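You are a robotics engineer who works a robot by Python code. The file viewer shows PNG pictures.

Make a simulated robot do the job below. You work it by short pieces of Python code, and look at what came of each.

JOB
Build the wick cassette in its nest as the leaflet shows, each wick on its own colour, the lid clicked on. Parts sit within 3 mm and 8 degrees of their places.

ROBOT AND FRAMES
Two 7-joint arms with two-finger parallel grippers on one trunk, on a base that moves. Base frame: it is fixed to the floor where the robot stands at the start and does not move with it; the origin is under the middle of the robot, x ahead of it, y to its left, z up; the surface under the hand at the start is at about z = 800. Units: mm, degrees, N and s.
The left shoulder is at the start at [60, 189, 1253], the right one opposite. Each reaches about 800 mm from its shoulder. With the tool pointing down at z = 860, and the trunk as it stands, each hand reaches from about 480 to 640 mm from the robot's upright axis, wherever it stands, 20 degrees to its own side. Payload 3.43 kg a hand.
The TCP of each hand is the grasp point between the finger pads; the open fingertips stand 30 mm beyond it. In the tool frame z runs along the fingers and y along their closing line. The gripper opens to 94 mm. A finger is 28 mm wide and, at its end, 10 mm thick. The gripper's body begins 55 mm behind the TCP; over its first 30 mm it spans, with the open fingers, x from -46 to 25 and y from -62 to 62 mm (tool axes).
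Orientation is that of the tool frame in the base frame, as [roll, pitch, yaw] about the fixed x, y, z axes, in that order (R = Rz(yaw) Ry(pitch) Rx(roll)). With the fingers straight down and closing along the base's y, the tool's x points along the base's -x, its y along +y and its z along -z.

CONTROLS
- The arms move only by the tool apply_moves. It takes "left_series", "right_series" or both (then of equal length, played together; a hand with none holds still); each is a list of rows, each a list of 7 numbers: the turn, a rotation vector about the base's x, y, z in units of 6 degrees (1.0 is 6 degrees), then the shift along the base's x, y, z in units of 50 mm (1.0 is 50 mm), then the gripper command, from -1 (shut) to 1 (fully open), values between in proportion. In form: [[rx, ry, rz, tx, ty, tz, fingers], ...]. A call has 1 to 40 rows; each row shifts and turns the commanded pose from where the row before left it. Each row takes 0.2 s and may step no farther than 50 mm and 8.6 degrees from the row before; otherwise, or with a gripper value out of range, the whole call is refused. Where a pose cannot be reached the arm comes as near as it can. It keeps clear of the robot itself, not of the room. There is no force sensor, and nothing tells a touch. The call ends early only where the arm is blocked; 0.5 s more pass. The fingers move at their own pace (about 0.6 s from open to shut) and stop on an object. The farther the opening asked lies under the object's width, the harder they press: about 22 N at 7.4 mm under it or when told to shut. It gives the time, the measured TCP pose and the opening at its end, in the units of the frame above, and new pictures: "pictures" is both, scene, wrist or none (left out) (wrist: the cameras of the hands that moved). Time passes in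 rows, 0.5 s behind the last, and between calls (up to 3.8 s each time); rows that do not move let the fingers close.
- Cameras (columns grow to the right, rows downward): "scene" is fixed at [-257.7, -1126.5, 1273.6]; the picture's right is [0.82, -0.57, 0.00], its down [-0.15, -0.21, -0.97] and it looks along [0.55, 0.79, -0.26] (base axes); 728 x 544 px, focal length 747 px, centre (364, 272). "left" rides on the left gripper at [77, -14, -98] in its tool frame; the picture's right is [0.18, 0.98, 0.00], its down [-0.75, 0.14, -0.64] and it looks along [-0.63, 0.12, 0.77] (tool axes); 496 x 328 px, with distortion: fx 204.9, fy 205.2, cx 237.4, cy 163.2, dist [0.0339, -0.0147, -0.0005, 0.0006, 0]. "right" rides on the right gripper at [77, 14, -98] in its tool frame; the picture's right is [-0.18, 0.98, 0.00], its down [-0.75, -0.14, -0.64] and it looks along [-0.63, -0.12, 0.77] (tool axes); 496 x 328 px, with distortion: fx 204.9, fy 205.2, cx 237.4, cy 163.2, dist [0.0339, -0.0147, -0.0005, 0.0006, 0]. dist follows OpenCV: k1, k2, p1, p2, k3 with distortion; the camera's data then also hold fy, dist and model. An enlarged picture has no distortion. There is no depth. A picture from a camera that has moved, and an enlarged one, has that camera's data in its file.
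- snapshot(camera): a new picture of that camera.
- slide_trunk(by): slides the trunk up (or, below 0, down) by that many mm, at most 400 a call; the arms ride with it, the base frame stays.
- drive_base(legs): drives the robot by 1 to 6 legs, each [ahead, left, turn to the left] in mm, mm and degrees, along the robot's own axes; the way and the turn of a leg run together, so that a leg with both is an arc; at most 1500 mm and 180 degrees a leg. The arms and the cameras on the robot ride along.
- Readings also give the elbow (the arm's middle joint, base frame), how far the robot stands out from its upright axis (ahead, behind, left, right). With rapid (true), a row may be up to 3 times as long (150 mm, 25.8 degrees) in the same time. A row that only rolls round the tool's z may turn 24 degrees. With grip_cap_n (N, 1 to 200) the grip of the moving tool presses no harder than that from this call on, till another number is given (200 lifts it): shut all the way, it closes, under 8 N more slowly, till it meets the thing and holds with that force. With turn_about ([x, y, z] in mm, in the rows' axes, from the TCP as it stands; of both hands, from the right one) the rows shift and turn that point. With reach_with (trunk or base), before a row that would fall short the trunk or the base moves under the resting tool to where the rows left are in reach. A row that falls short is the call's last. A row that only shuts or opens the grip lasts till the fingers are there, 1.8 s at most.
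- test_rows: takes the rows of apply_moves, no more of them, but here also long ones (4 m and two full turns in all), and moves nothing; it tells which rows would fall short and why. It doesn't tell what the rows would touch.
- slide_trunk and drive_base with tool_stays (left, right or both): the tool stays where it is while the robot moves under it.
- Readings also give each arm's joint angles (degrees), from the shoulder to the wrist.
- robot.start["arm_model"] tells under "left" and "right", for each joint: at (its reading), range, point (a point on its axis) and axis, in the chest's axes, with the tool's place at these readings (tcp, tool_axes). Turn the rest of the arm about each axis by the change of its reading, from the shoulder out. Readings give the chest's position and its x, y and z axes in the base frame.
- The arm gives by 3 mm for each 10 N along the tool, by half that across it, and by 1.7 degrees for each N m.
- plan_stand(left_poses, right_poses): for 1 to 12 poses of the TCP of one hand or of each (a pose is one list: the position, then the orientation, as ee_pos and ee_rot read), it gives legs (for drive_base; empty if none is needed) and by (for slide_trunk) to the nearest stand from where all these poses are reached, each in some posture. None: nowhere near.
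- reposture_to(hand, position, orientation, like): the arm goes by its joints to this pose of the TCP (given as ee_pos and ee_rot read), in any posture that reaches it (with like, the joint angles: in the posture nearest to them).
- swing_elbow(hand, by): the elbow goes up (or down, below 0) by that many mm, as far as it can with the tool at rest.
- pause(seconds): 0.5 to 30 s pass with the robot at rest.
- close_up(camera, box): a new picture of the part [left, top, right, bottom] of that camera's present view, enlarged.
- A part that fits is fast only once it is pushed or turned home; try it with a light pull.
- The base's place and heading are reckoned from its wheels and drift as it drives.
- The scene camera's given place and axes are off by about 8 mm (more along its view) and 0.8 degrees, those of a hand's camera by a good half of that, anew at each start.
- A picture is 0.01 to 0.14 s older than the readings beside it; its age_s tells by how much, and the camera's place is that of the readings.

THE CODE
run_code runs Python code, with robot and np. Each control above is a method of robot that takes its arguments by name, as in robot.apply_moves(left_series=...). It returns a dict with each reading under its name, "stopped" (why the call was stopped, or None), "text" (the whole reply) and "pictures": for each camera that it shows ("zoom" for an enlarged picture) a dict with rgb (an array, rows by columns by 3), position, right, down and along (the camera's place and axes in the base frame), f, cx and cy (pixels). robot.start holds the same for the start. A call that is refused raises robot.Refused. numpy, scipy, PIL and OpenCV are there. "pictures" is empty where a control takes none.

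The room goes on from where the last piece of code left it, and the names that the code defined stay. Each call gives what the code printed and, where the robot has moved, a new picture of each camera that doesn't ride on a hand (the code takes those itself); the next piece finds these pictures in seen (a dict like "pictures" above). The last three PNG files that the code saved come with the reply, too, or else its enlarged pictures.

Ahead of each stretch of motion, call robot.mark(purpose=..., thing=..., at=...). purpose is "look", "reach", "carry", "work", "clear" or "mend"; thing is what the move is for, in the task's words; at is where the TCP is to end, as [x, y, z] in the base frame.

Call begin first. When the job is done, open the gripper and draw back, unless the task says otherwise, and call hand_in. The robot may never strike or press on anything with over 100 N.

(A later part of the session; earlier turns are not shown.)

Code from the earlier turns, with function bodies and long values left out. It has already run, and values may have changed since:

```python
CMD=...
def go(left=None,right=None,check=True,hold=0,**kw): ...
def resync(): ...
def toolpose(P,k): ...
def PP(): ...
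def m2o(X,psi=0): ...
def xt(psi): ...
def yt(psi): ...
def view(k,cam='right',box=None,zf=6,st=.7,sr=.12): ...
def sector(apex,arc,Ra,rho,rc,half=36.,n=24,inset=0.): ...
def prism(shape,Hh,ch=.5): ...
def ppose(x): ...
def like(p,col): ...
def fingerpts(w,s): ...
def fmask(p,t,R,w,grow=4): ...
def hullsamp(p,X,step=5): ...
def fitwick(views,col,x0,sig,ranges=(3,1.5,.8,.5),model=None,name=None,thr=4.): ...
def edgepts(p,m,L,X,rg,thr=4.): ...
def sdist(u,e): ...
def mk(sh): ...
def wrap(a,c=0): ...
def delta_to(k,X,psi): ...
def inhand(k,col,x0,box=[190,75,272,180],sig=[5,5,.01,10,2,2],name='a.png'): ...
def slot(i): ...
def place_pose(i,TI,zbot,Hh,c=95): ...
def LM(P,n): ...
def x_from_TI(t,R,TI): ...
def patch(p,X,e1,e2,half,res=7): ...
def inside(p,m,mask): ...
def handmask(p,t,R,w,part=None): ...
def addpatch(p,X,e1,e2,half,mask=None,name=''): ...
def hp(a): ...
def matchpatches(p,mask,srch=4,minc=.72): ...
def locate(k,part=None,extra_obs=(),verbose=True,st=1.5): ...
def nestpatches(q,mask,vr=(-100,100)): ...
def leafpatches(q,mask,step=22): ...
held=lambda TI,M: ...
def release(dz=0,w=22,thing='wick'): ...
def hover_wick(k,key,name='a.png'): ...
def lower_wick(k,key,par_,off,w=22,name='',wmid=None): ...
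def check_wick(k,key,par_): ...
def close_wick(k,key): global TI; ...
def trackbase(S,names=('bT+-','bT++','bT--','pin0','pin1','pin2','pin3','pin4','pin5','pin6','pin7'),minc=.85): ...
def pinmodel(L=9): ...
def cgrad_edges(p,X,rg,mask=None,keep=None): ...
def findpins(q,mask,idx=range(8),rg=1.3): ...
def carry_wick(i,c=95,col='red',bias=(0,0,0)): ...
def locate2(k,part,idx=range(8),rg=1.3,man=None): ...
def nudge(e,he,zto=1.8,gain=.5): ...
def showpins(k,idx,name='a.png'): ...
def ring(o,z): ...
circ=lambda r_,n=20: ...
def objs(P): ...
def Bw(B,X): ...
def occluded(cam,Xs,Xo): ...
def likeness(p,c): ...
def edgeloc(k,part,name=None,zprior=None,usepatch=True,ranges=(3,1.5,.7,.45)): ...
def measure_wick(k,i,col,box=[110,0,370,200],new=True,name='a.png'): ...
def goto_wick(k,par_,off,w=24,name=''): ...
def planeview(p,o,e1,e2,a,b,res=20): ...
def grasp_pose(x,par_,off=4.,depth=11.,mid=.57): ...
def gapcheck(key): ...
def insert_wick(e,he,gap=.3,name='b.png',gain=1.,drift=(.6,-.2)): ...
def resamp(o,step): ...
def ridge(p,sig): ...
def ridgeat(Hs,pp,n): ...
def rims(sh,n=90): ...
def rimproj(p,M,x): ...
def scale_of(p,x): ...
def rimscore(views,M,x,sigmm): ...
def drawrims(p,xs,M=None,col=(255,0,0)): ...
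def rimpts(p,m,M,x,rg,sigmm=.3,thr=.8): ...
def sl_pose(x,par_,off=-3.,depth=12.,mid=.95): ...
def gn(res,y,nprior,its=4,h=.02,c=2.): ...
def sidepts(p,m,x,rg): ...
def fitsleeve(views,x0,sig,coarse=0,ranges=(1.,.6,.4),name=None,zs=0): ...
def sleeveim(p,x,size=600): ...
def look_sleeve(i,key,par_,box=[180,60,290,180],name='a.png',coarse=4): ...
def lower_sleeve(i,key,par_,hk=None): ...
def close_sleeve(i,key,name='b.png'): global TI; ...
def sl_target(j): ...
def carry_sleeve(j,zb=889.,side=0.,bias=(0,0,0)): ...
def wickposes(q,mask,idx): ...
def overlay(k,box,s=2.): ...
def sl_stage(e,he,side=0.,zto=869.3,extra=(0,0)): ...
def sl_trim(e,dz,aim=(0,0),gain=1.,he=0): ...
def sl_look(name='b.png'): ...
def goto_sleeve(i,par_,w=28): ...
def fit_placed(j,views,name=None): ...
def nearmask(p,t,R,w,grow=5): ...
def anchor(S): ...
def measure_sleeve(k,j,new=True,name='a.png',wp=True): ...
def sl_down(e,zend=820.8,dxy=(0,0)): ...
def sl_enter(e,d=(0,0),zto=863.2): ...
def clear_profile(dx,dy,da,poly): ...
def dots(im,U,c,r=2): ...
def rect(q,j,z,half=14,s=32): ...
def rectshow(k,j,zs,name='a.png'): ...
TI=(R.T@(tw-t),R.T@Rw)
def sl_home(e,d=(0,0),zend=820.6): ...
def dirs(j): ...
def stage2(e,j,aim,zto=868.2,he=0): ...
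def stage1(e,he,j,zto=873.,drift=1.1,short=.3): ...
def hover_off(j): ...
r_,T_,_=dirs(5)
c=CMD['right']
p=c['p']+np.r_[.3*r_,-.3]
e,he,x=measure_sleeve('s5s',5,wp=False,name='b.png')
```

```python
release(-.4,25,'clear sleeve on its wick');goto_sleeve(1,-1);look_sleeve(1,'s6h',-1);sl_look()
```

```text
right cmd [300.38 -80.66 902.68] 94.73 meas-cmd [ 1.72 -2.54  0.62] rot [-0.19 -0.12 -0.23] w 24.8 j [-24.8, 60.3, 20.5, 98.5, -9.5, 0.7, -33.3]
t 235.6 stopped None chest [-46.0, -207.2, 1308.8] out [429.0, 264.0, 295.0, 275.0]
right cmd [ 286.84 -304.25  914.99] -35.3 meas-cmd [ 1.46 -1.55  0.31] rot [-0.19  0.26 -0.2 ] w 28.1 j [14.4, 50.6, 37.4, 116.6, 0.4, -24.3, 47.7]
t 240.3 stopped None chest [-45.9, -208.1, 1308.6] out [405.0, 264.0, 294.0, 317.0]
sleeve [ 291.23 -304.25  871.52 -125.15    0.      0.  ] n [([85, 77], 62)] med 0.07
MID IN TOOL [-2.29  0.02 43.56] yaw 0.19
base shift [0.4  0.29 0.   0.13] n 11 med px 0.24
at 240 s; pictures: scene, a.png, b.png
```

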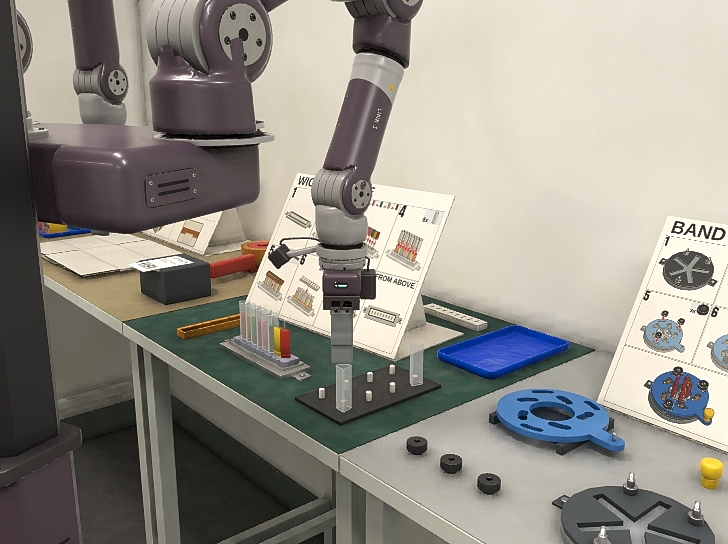

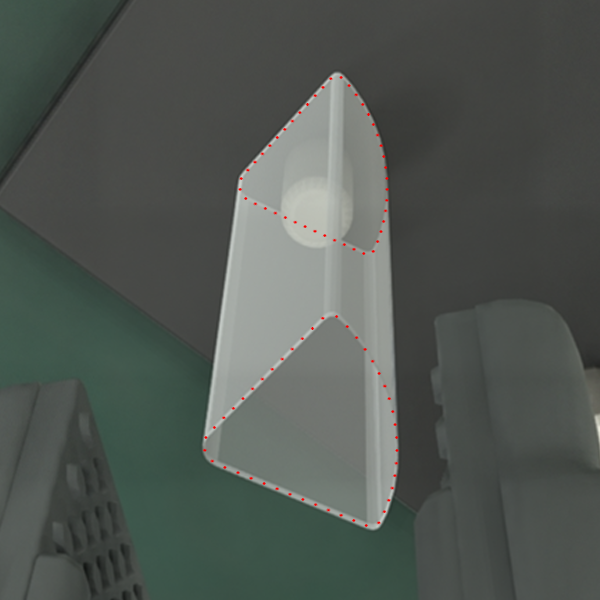

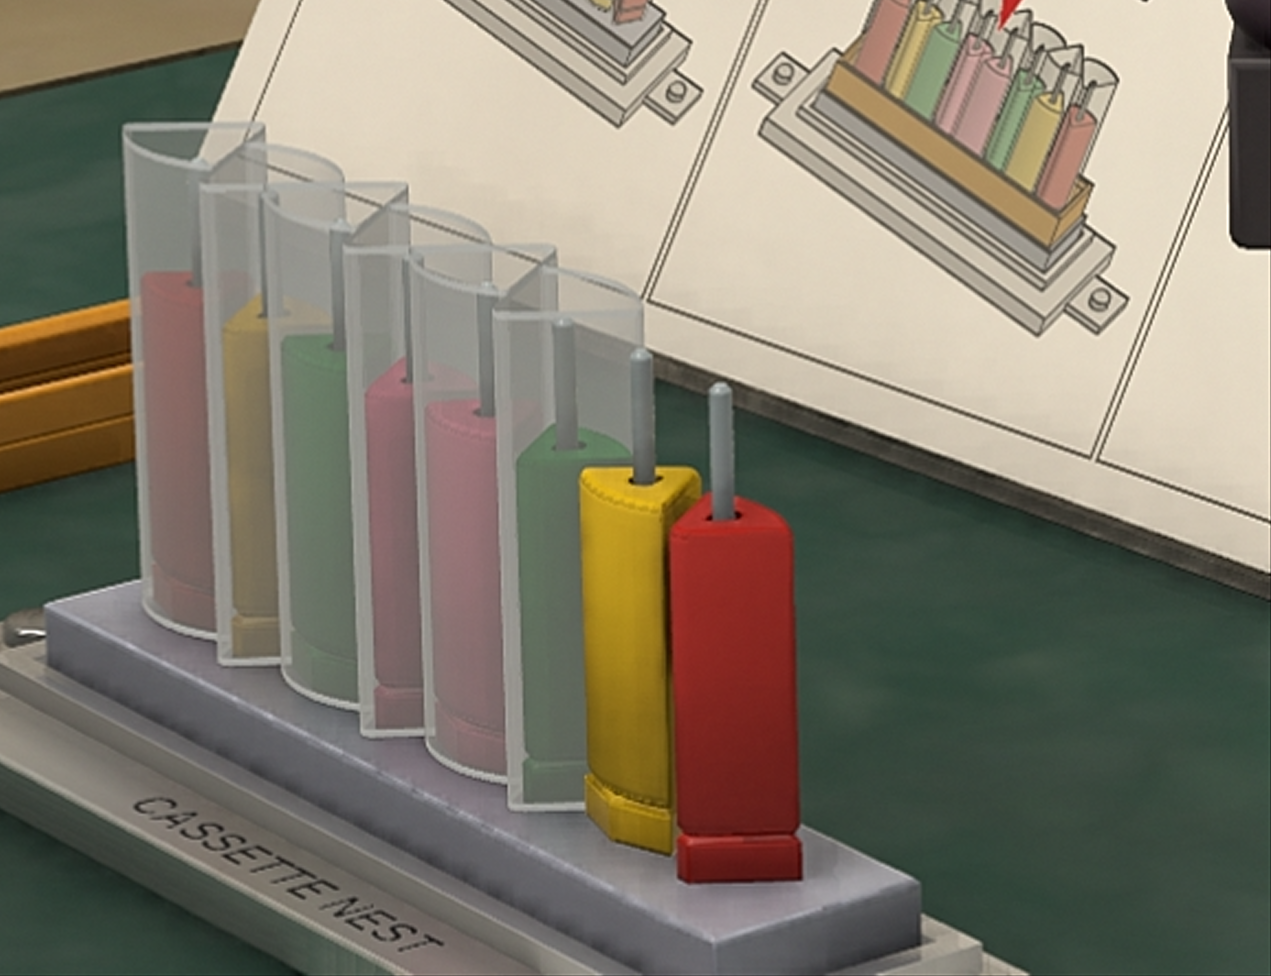

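```python
e=lower_sleeve(1,'s6',-1)
if abs(e[1])<1.4:
    close_sleeve(1,'s6');assert abs(TI[0][1]-1)<.8
    carry_sleeve(6,890,side=0,bias=np.r_[hover_off(6)+[0,1.3],-.3]); e,he,x=measure_sleeve('s6p',6);print('wanted',hover_off(6))
```

```text
right cmd [ 286.07 -303.97  889.43] -35.11 meas-cmd [ 3.83 -1.23  0.17] rot [-0.19  0.25 -0.38] w 28.1 j [14.3, 55.6, 38.2, 111.9, 0.4, -25.5, 47.7]
t 242.0 stopped None chest [-45.8, -208.1, 1308.6] out [410.0, 264.0, 294.0, 318.0]
sleeve [ 291.55 -303.98  871.52 -125.2     0.      0.  ] n [([86, 77], 70)] med 0.08
MID IN TOOL [-2.48  0.2  17.51] yaw 0.13
right cmd [ 286.07 -303.97  889.43] -35.11 meas-cmd [ 0.93 -1.03  0.07] rot [-0.25  0.17 -0.19] w 17.7 j [14.2, 55.5, 38.4, 112.1, 0.5, -26.0, 47.8]
t 243.2 stopped None chest [-46.0, -208.1, 1308.7] out [410.0, 264.0, 294.0, 317.0]
sleeve [ 290.85 -305.    871.52 -125.03   -0.14   -0.02] n [([38, 68], 28)] med 0.04
top in tool [-3.65  0.93 18.17] bottom [-3.76  1.15 83.28] heading-psi -89.89779185746961
right cmd [304.08 -99.46 972.97] 94.66 meas-cmd [ 0.82 -1.34 -1.17] rot [ 0.18  0.22 -0.26] w 17.9 j [-22.2, 46.5, 21.4, 108.6, 4.9, 3.4, -50.1]
t 247.3 stopped None chest [-46.1, -206.3, 1308.9] out [417.0, 264.0, 295.0, 274.0]
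base shift [0.41 0.22 0.   0.17] n 10 med px 0.14
edgeloc [-0.96  0.63 -0.85 -0.02  0.05  0.21 -0.05 -0.16 -0.  ] patches 10 wick6:32/0.21 wick7:83/0.06 tip7:21/0.07 plate:122/0.18
 B [298.73 -51.26 809.5  -85.04] nest [298.38 -50.89   4.93]
 wick 7 [ 0.01 -0.08 -0.73] 81;
sleeve [301.77 -94.8  953.31   4.77   0.17   0.46] n [([38, 71], 25)] med 0.06
 slip in hand [-0.02  0.   -0.   -0.11 -0.07 -0.01]
sleeve [301.7  -94.88 953.49   4.77   0.17   0.46] n [([37, 72], 26), ([11, 62], 106)] med 0.07
BOTTOM-TARGET [ -0.94  -0.91 888.39] (wrist only [-0.88 -0.99] ) heading err -0.19 tilt [0.17 0.46] dz -0.4 wick off [ 0.11  0.01 -1.24]
wanted [-0.13 -1.18]
at 247 s; pictures: scene, b.png, a.png
```

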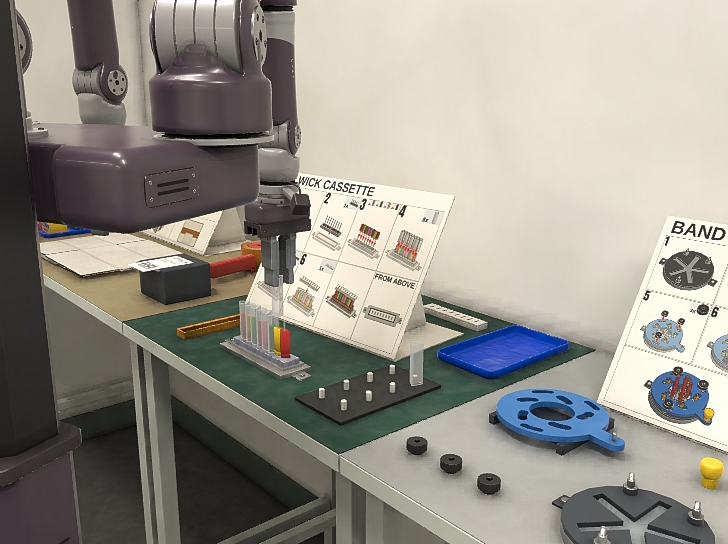

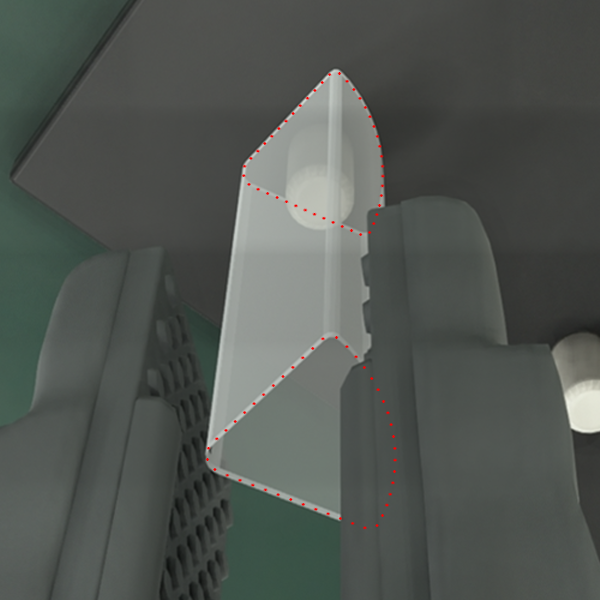

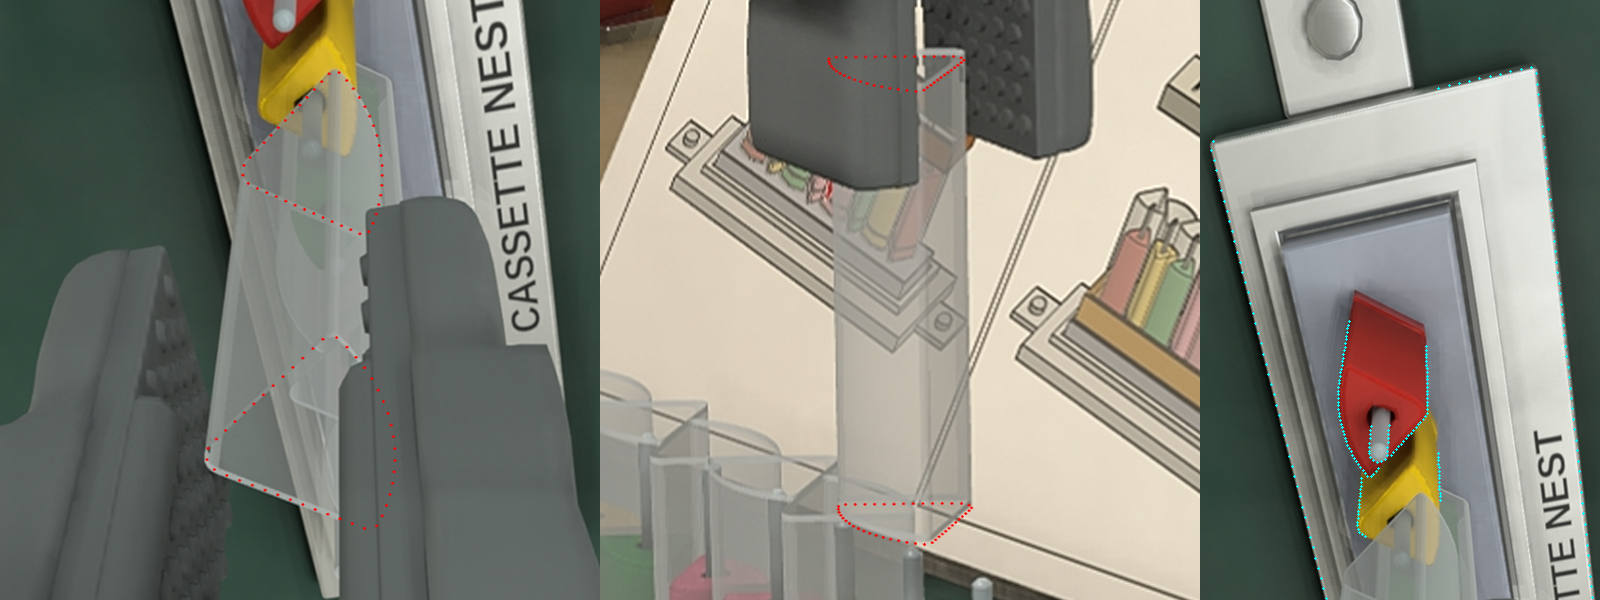

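```python
e+=[-.05,-.35,1.1];r_,T_,_=dirs(6)
stage1(e,he,6,zto=871.,drift=1.3,short=.6);e,he,x=measure_sleeve('s6q',6,wp=False,name='b.png');rectshow('s6q',6,e[2],'a.png');print('r,T',e[:2]@r_,e[:2]@T_)
```

```text
margin to neighbour 1.59 shift r 2.90 T -0.56
right cmd [306.35 -97.58 954.49] 94.66 meas-cmd [-0.75 -1.52 -1.99] rot [ 0.18  0.22 -0.26] w 17.9 j [-22.2, 49.3, 22.7, 105.3, 6.8, 2.6, -52.0]
t 248.8 stopped None chest [-46.2, -206.1, 1308.9] out [420.0, 264.0, 295.0, 274.0]
base shift [ 0.05  0.16  0.   -0.04] n 7 med px 0.07
edgeloc [-0.63  0.57 -0.09  0.03  0.03  0.13  0.01  0.02 -0.02] patches 8 wick6:24/0.29 wick7:82/0.07 tip7:21/0.04 plate:129/0.19
 B [298.79 -51.08 809.5  -85.09] nest [298.38 -50.89   4.93]
sleeve [303.77 -92.48 935.63   4.44   0.22   0.46] n [([39, 72], 26)] med 0.06
 slip in hand [-0.06  0.   -0.   -0.36 -0.08  0.01]
sleeve [303.5  -93.12 937.     4.44   0.22   0.46] n [([37, 66], 22), ([16, 85], 102)] med 0.08
BOTTOM-TARGET [  0.85   0.73 871.9 ] (wrist only [1.04 0.77] ) heading err -0.47 tilt [0.22 0.46] dz -1.4 wick off [ 0.11  0.01 -1.24]
r,T 1.1025230064633975 -0.18962821347370132
at 249 s; pictures: scene, b.png, a.png
```

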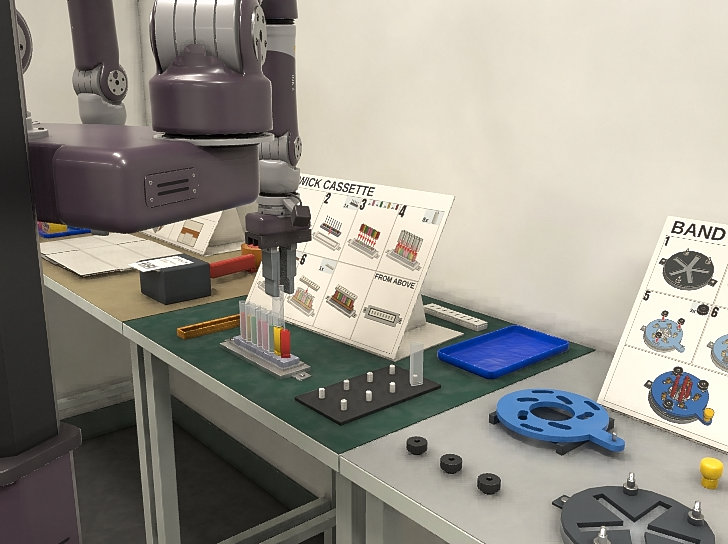

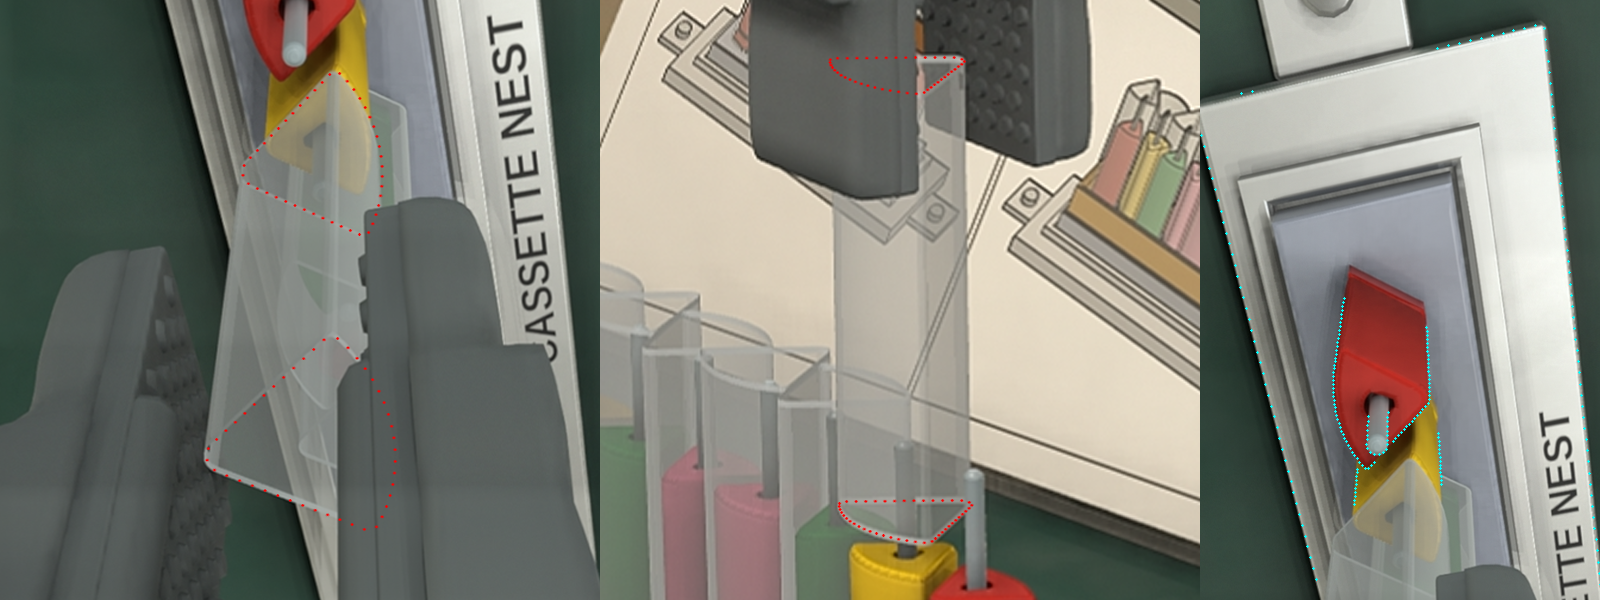

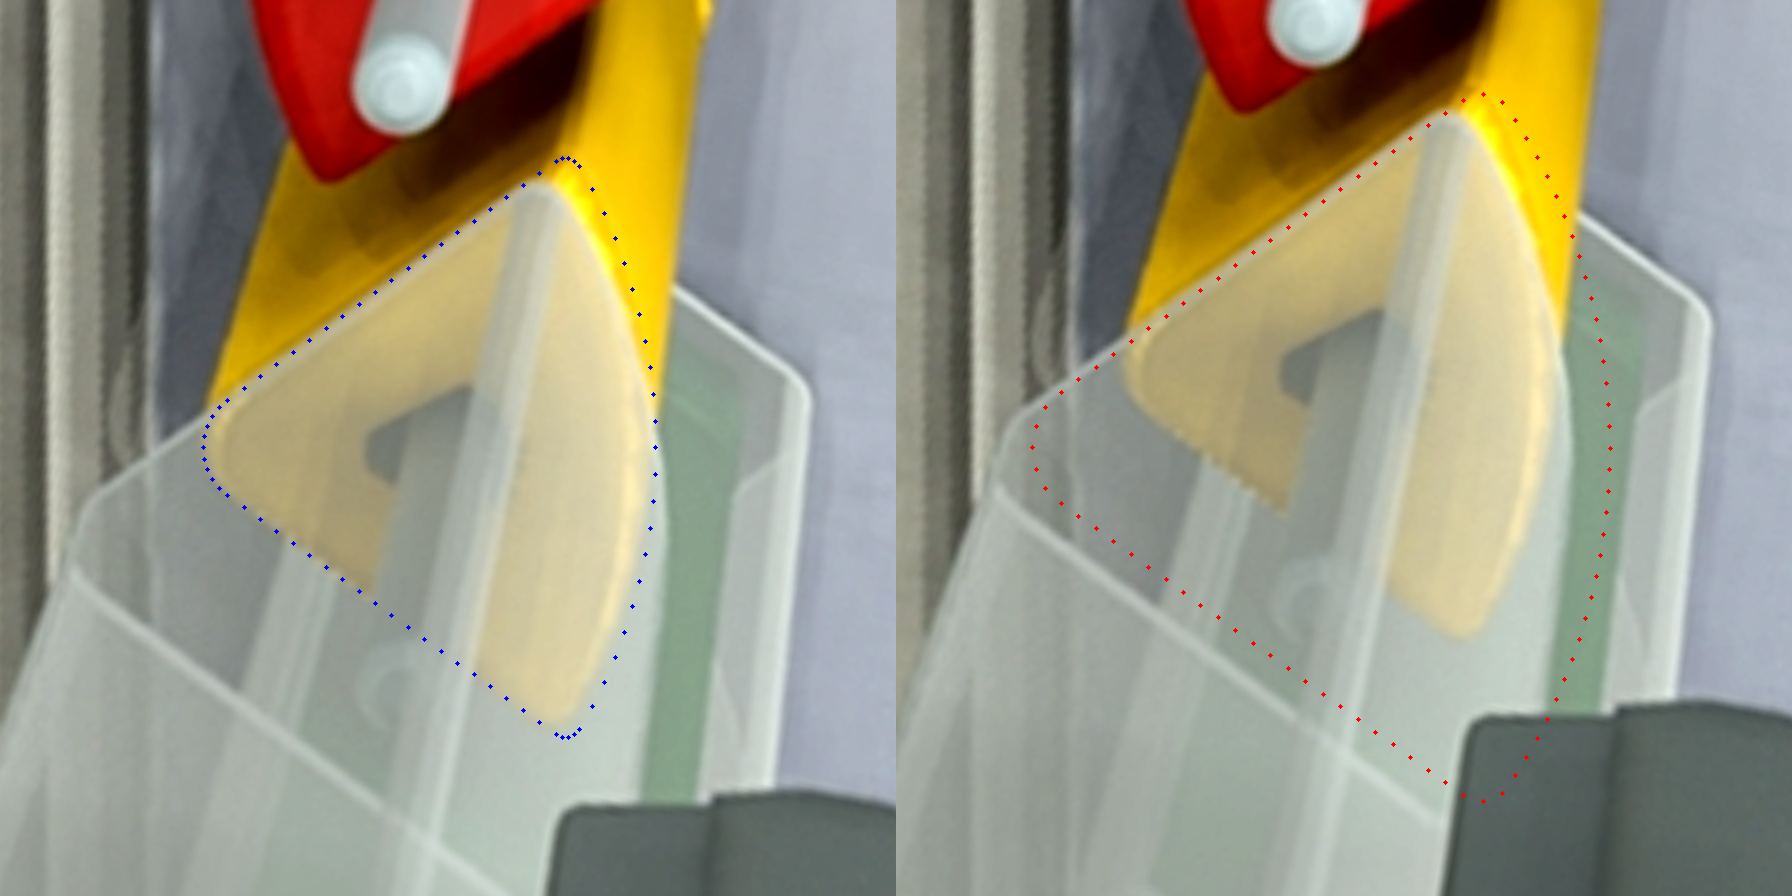

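```python
stage2(e,6,np.array([.3,.15]),zto=867.7)
e,he,x=measure_sleeve('s6r',6,wp=False,name='b.png');rectshow('s6r',6,e[2],'a.png');print('r,T',e[:2]@r_,e[:2]@T_)
```

```text
shift r -0.80 T 0.05
right cmd [305.8  -98.16 950.29] 94.66 meas-cmd [ 1.5   0.26 -1.69] rot [ 0.18  0.22 -0.26] w 17.9 j [-22.2, 49.8, 23.3, 104.5, 7.5, 2.3, -52.7]
t 249.4 stopped None chest [-46.1, -206.1, 1308.9] out [421.0, 264.0, 295.0, 274.0]
base shift [-0.01 -0.05  0.    0.  ] n 11 med px 0.11
edgeloc [-0.7  -0.89  0.4   0.01  0.    0.15  0.03  0.1  -0.03] patches 8 wick6:18/0.29 wick7:82/0.07 tip7:21/0.05 plate:128/0.19
 B [298.81 -51.03 809.5  -85.12] nest [298.38 -50.89   4.93]
sleeve [304.   -92.68 931.46   4.62   0.18   0.39] n [([38, 76], 28)] med 0.05
 slip in hand [-0.06  0.01 -0.   -0.2  -0.1  -0.03]
sleeve [303.81 -93.22 932.65   4.62   0.18   0.39] n [([37, 72], 26), ([17, 83], 112)] med 0.07
BOTTOM-TARGET [  1.23   0.55 867.54] (wrist only [1.35 0.56] ) heading err -0.27 tilt [0.18 0.39] dz -1.2 wick off [ 0.11  0.01 -1.24]
r,T 1.202701410145686 -0.6019342027321708
at 249 s; pictures: scene, b.png, a.png
```

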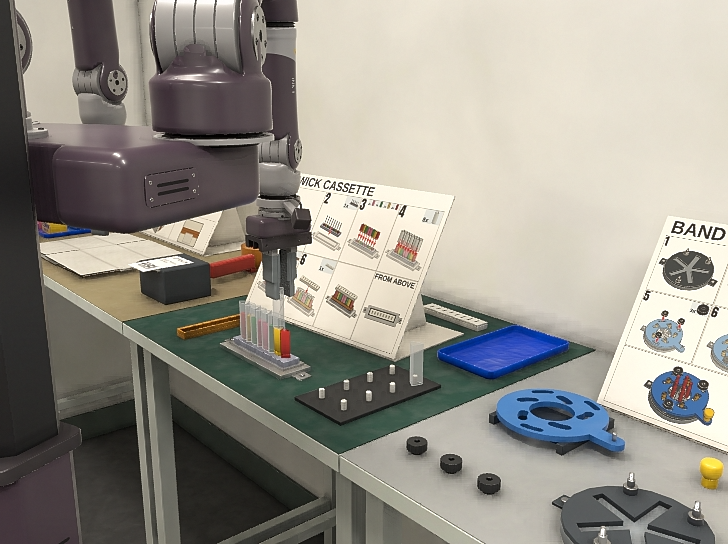

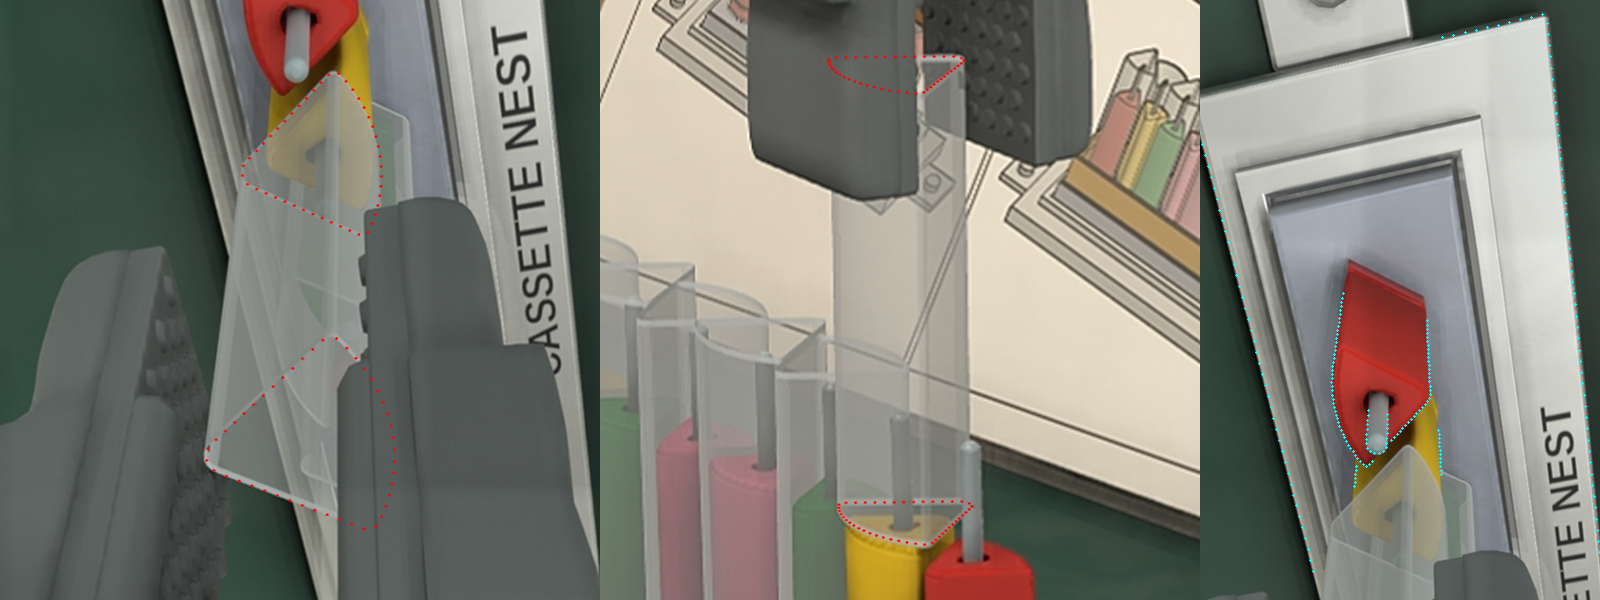

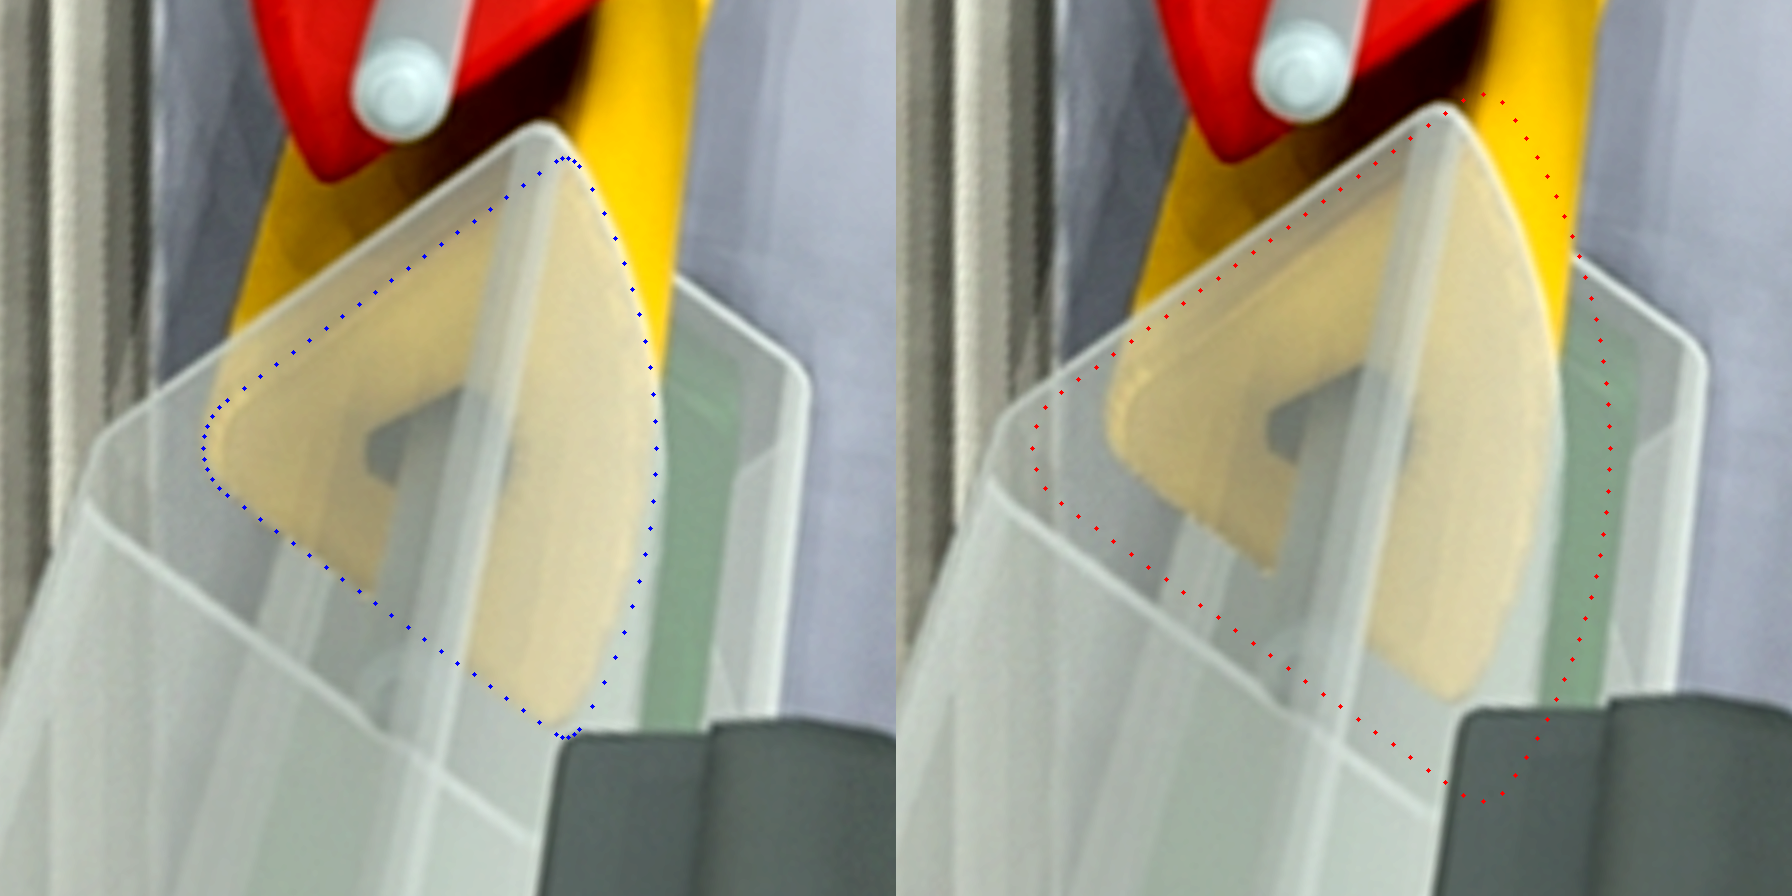

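```python
c=CMD['right'];go(right=[(c['p']+np.r_[.3*T_-.85*r_,0],c['psi'],0,.5)],ease=False)
e,he,x=measure_sleeve('s6s',6,wp=False,name='b.png');rectshow('s6s',6,e[2],'a.png');print('r,T',e[:2]@r_,e[:2]@T_)
```

```text
right cmd [305.03 -98.63 950.29] 94.66 meas-cmd [ 2.17 -1.67 -1.99] rot [ 0.18  0.22 -0.36] w 17.9 j [-22.2, 49.5, 23.9, 104.4, 8.0, 2.1, -53.3]
t 250.1 stopped None chest [-46.2, -206.1, 1308.9] out [420.0, 264.0, 295.0, 274.0]
base shift [-0.02 -0.04  0.    0.  ] n 10 med px 0.11
edgeloc [-1.11  0.47  0.2   0.05  0.    0.18  0.03  0.06 -0.01] patches 8 wick6:13/0.28 wick7:83/0.07 tip7:21/0.04 plate:130/0.19
 B [298.83 -51.01 809.5  -85.12] nest [298.38 -50.89   4.93]
sleeve [303.51 -93.64 931.07   4.53   0.24   0.36] n [([38, 72], 26)] med 0.06
 slip in hand [-0.07 -0.   -0.   -0.22 -0.07 -0.06]
sleeve [303.3  -94.12 932.14   4.53   0.24   0.36] n [([36, 68], 25), ([17, 84], 111)] med 0.08
BOTTOM-TARGET [  0.74  -0.31 867.03] (wrist only [ 0.9  -0.26] ) heading err -0.35 tilt [0.24 0.36] dz -1.0 wick off [ 0.11  0.01 -1.24]
r,T 0.22495738338693347 -0.7674350242795182
at 250 s; pictures: scene, b.png, a.png
```

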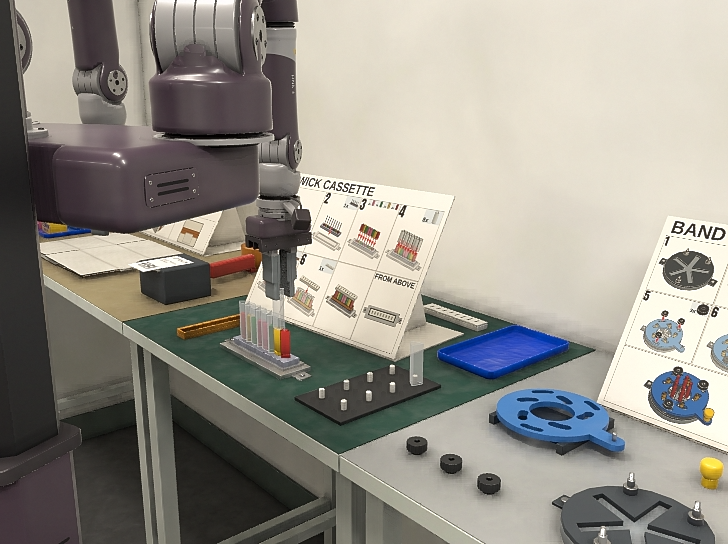

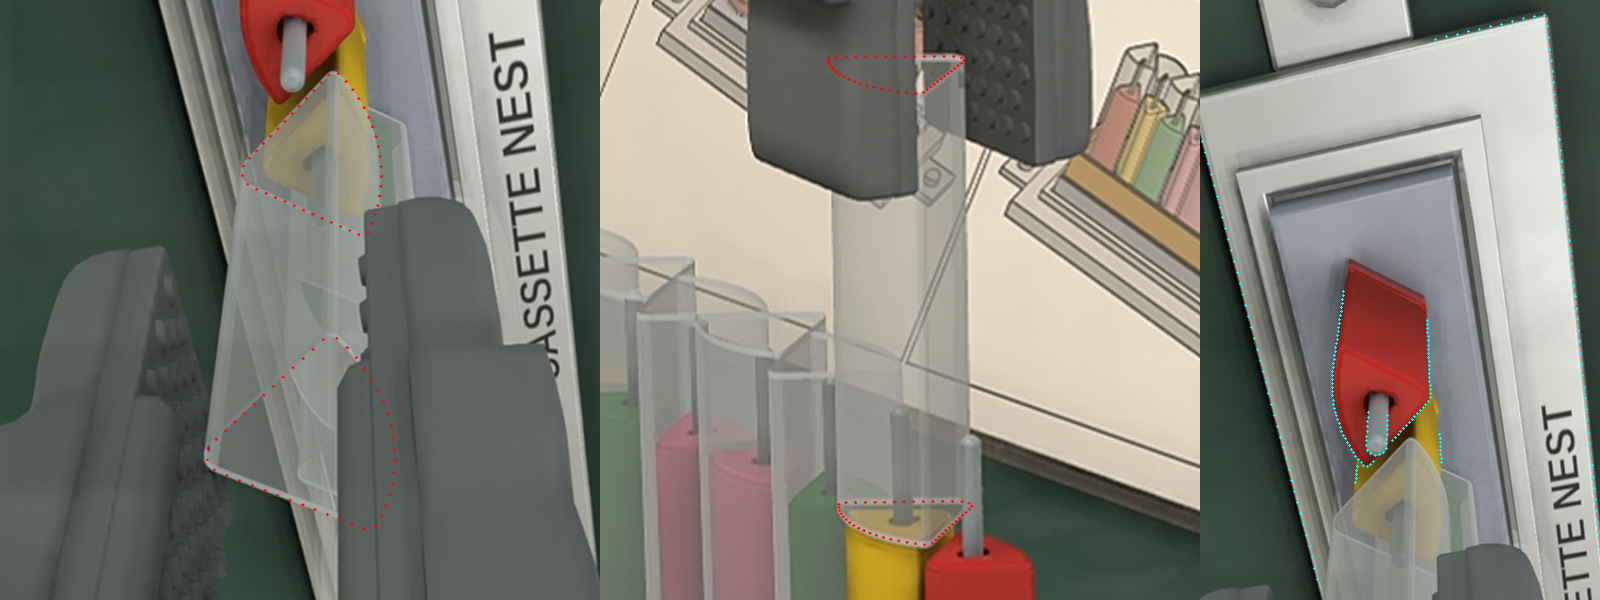

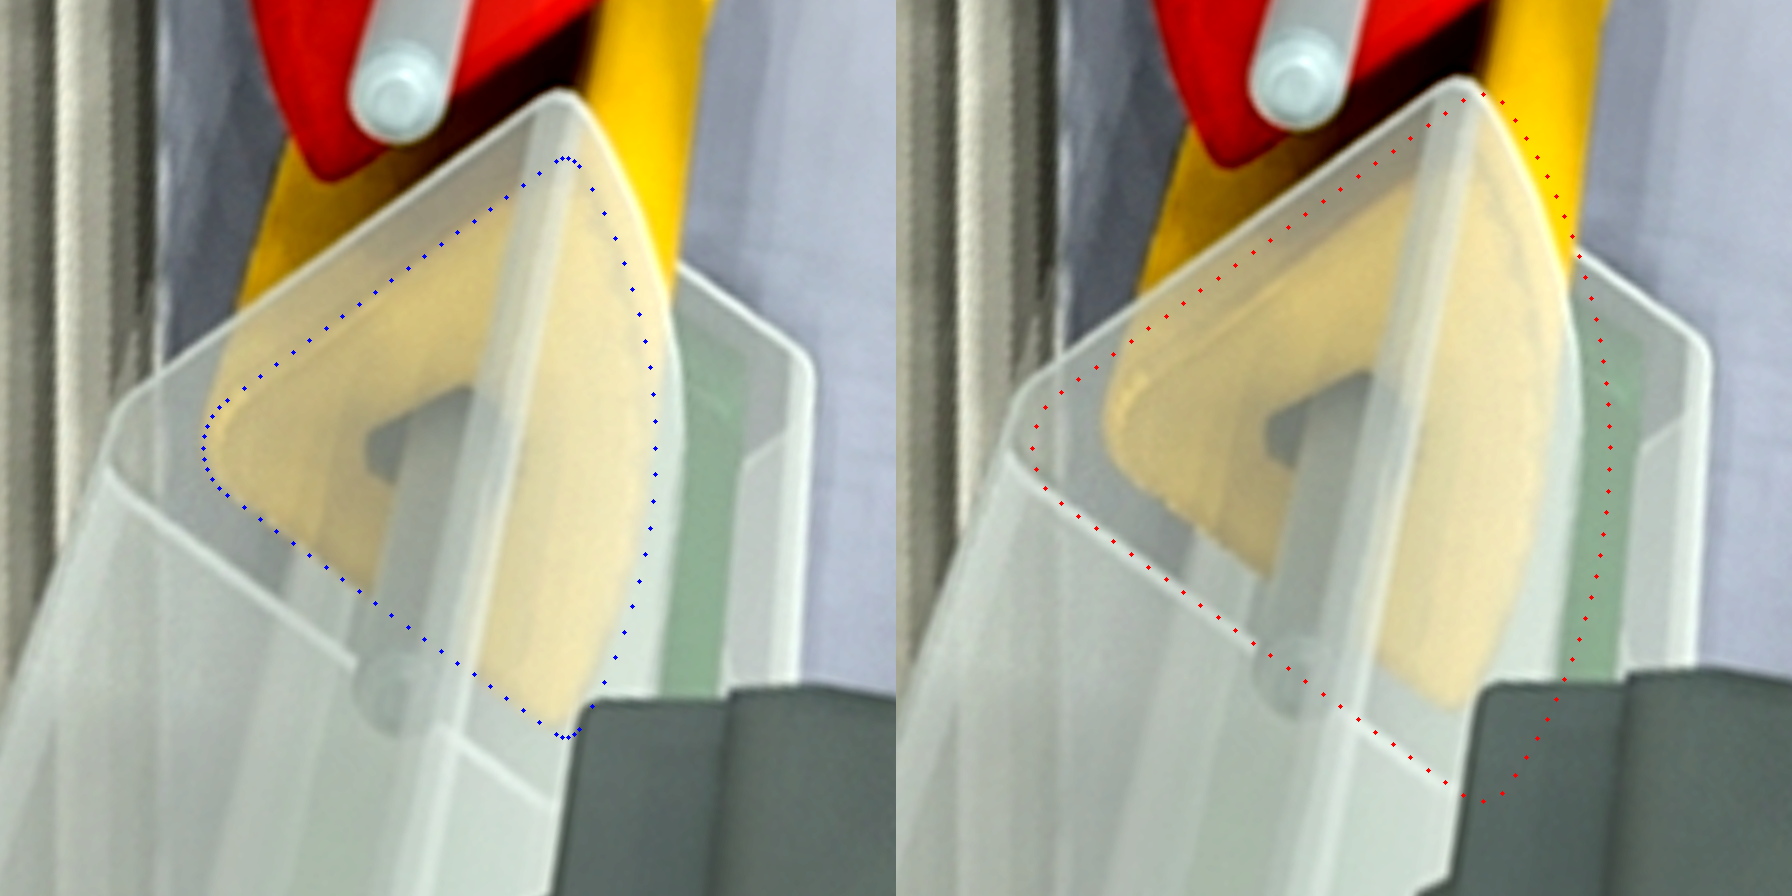

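```python
c=CMD['right'];p=c['p']+np.r_[.8*T_,-.1];go(right=[(p,c['psi'],0,.42),(p-[0,0,.6],c['psi'],0,.7),(p-[0,0,3.],c['psi'],0,1.3)],ease=False)
e,he,x=measure_sleeve('s6t',6,wp=False,name='b.png');print('r,T',e[:2]@r_,e[:2]@T_)
if e[2]<865.5: sl_home(e,-.6*e[:2],zend=820.3);sl_look('a.png')
else: rectshow('s6t',6,e[2],'a.png')
```

```text
right cmd [304.41 -98.12 947.19] 94.66 meas-cmd [ 0.29 -1.58 -0.69] rot [ 0.18  0.22 -0.26] w 17.9 j [-22.3, 49.6, 24.5, 103.9, 8.6, 1.9, -53.7]
t 251.3 stopped None chest [-46.2, -206.1, 1308.9] out [420.0, 264.0, 295.0, 274.0]
base shift [-0.01 -0.02  0.    0.01] n 10 med px 0.06
edgeloc [-0.64  0.22  0.23  0.05 -0.02  0.13 -0.01  0.01 -0.  ] patches 8 wick6:8/0.40 wick7:83/0.06 tip7:21/0.02 plate:126/0.19
 B [298.81 -51.01 809.5  -85.12] nest [298.38 -50.89   4.93]
sleeve [302.31 -93.8  929.39   4.7    0.26   0.34] n [([37, 73], 28)] med 0.05
 slip in hand [-0.07 -0.03 -0.   -0.09 -0.05 -0.06]
sleeve [302.11 -94.25 930.38   4.7    0.26   0.33] n [([35, 68], 26), ([19, 81], 111)] med 0.09
BOTTOM-TARGET [ -0.42  -0.42 865.27] (wrist only [-0.27 -0.4 ] ) heading err -0.18 tilt [0.26 0.33] dz -1.0 wick off [ 0.11  0.01 -1.24]
r,T -0.5886133710962855 0.057954669786278216
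right cmd [304.66 -97.87 902.22] 94.66 meas-cmd [ 0.94 -0.43 -0.32] rot [ 0.18  0.22 -0.26] w 17.9 j [-22.3, 53.0, 34.1, 91.4, 13.0, 1.5, -58.2]
t 253.6 stopped None chest [-46.8, -206.2, 1308.4] out [423.0, 264.0, 295.0, 274.0]
base shift [ 0.2  -0.03  0.   -0.1 ] n 8 med px 0.14
at 254 s; pictures: scene, b.png, a.png
```

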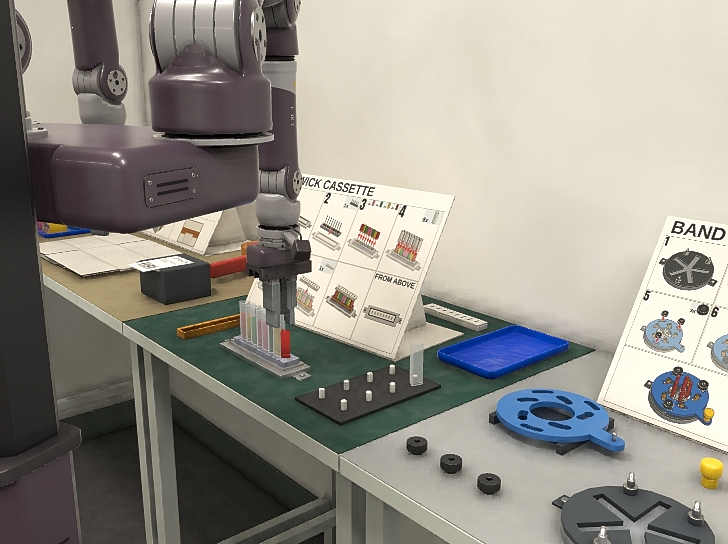

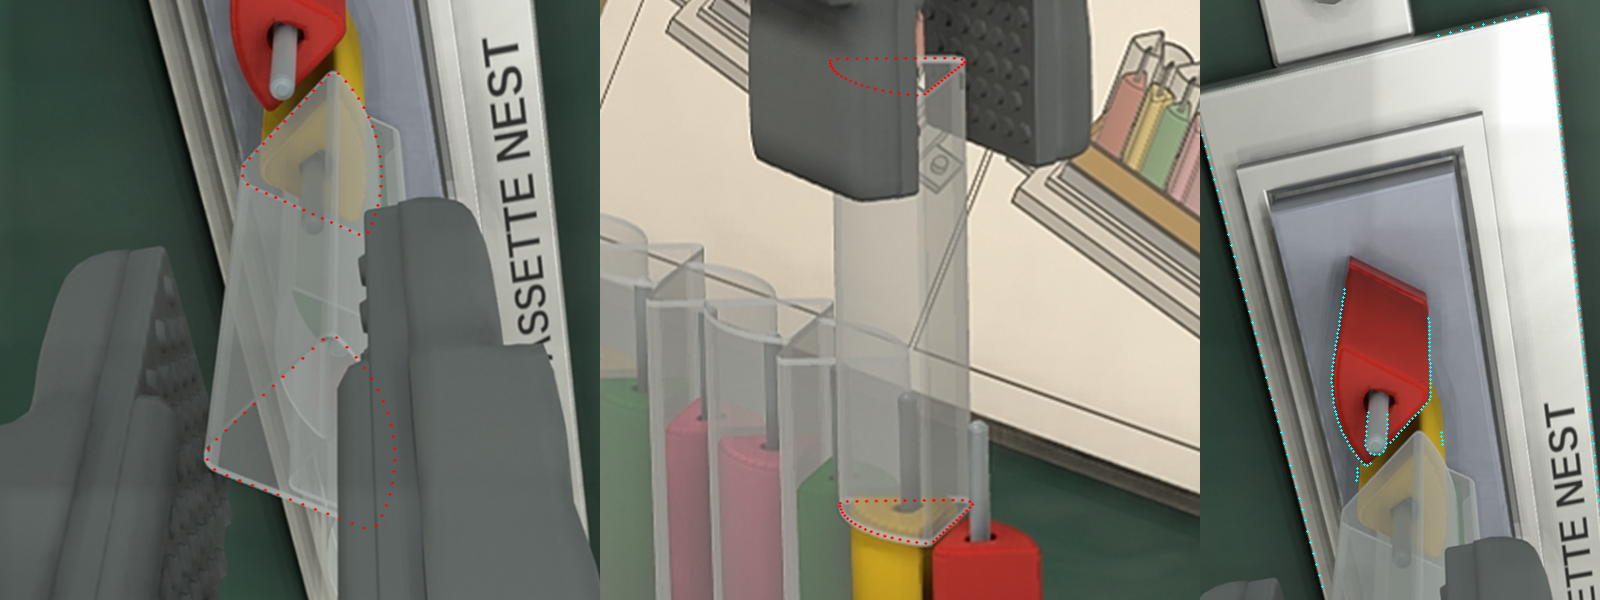

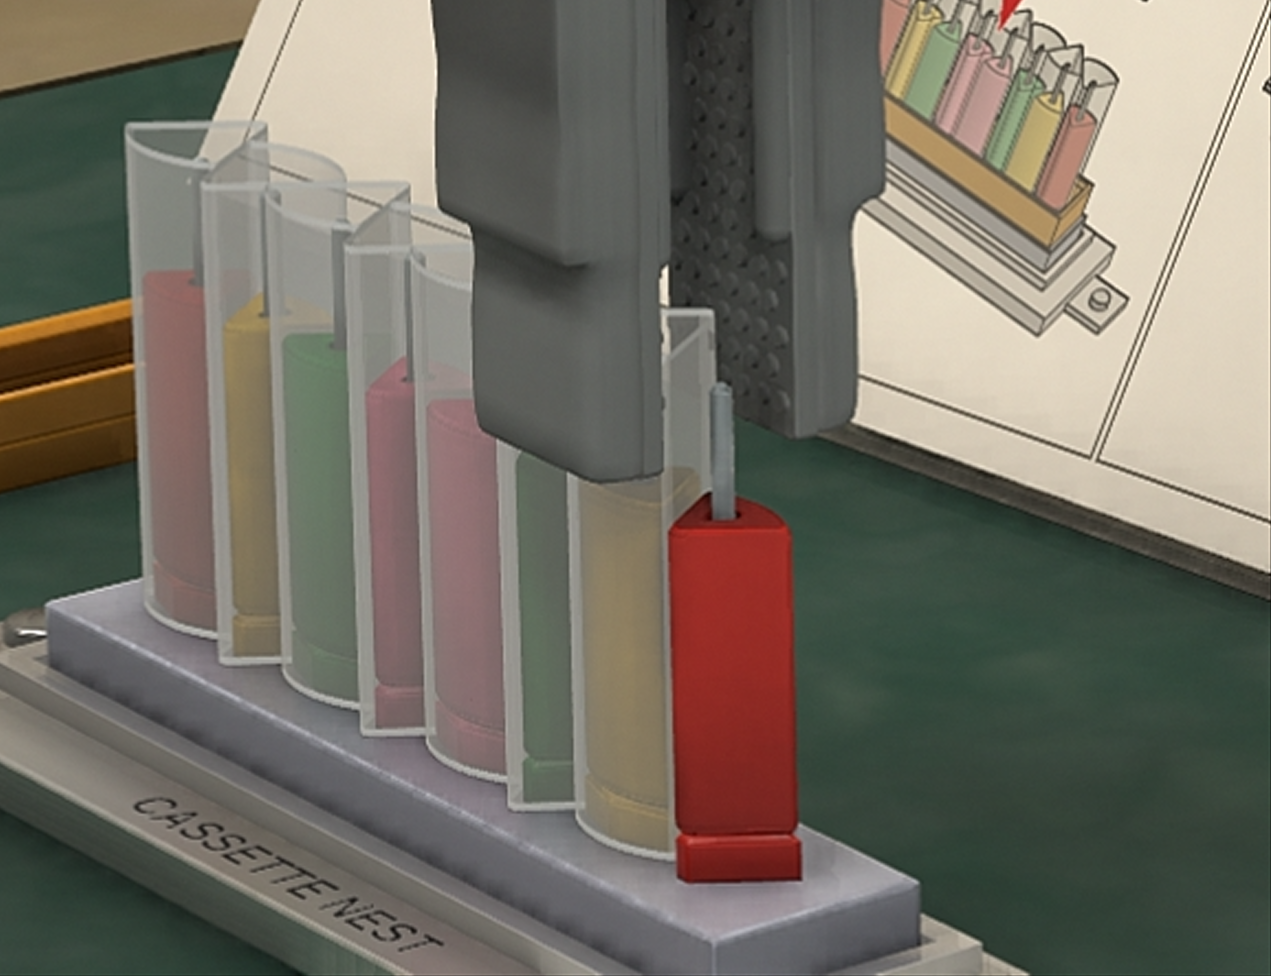

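```python
release(-.3,25,'clear sleeve on its wick');goto_sleeve(7,1);look_sleeve(7,'s7h',1);sl_look()
```

```text
right cmd [304.66 -97.87 901.92] 94.66 meas-cmd [ 2.24 -2.23 -0.62] rot [-0.   -0.   -0.26] w 24.5 j [-22.3, 55.4, 30.1, 94.3, 12.0, 0.2, -57.2]
t 254.2 stopped None chest [-45.0, -205.3, 1307.3] out [426.0, 264.0, 295.0, 274.0]
right cmd [ 431.46 -296.3   914.99] 114.6 meas-cmd [ 1.34 -2.6  -0.59] rot [ 0.   0.  -0.2] w 27.8 j [18.5, 69.3, -0.5, 111.3, -15.5, -0.2, -90.4]
t 256.9 stopped None chest [-45.0, -208.2, 1308.5] out [447.0, 264.0, 294.0, 402.0]
sleeve [ 430.38 -292.55  871.31 -155.55   -0.     -0.  ] n [([89, 81], 62)] med 0.07
MID IN TOOL [-4.8   0.33 42.71] yaw -0.12
base shift [ 0.1   0.04  0.   -0.09] n 9 med px 0.23
at 257 s; pictures: scene, a.png, b.png
```

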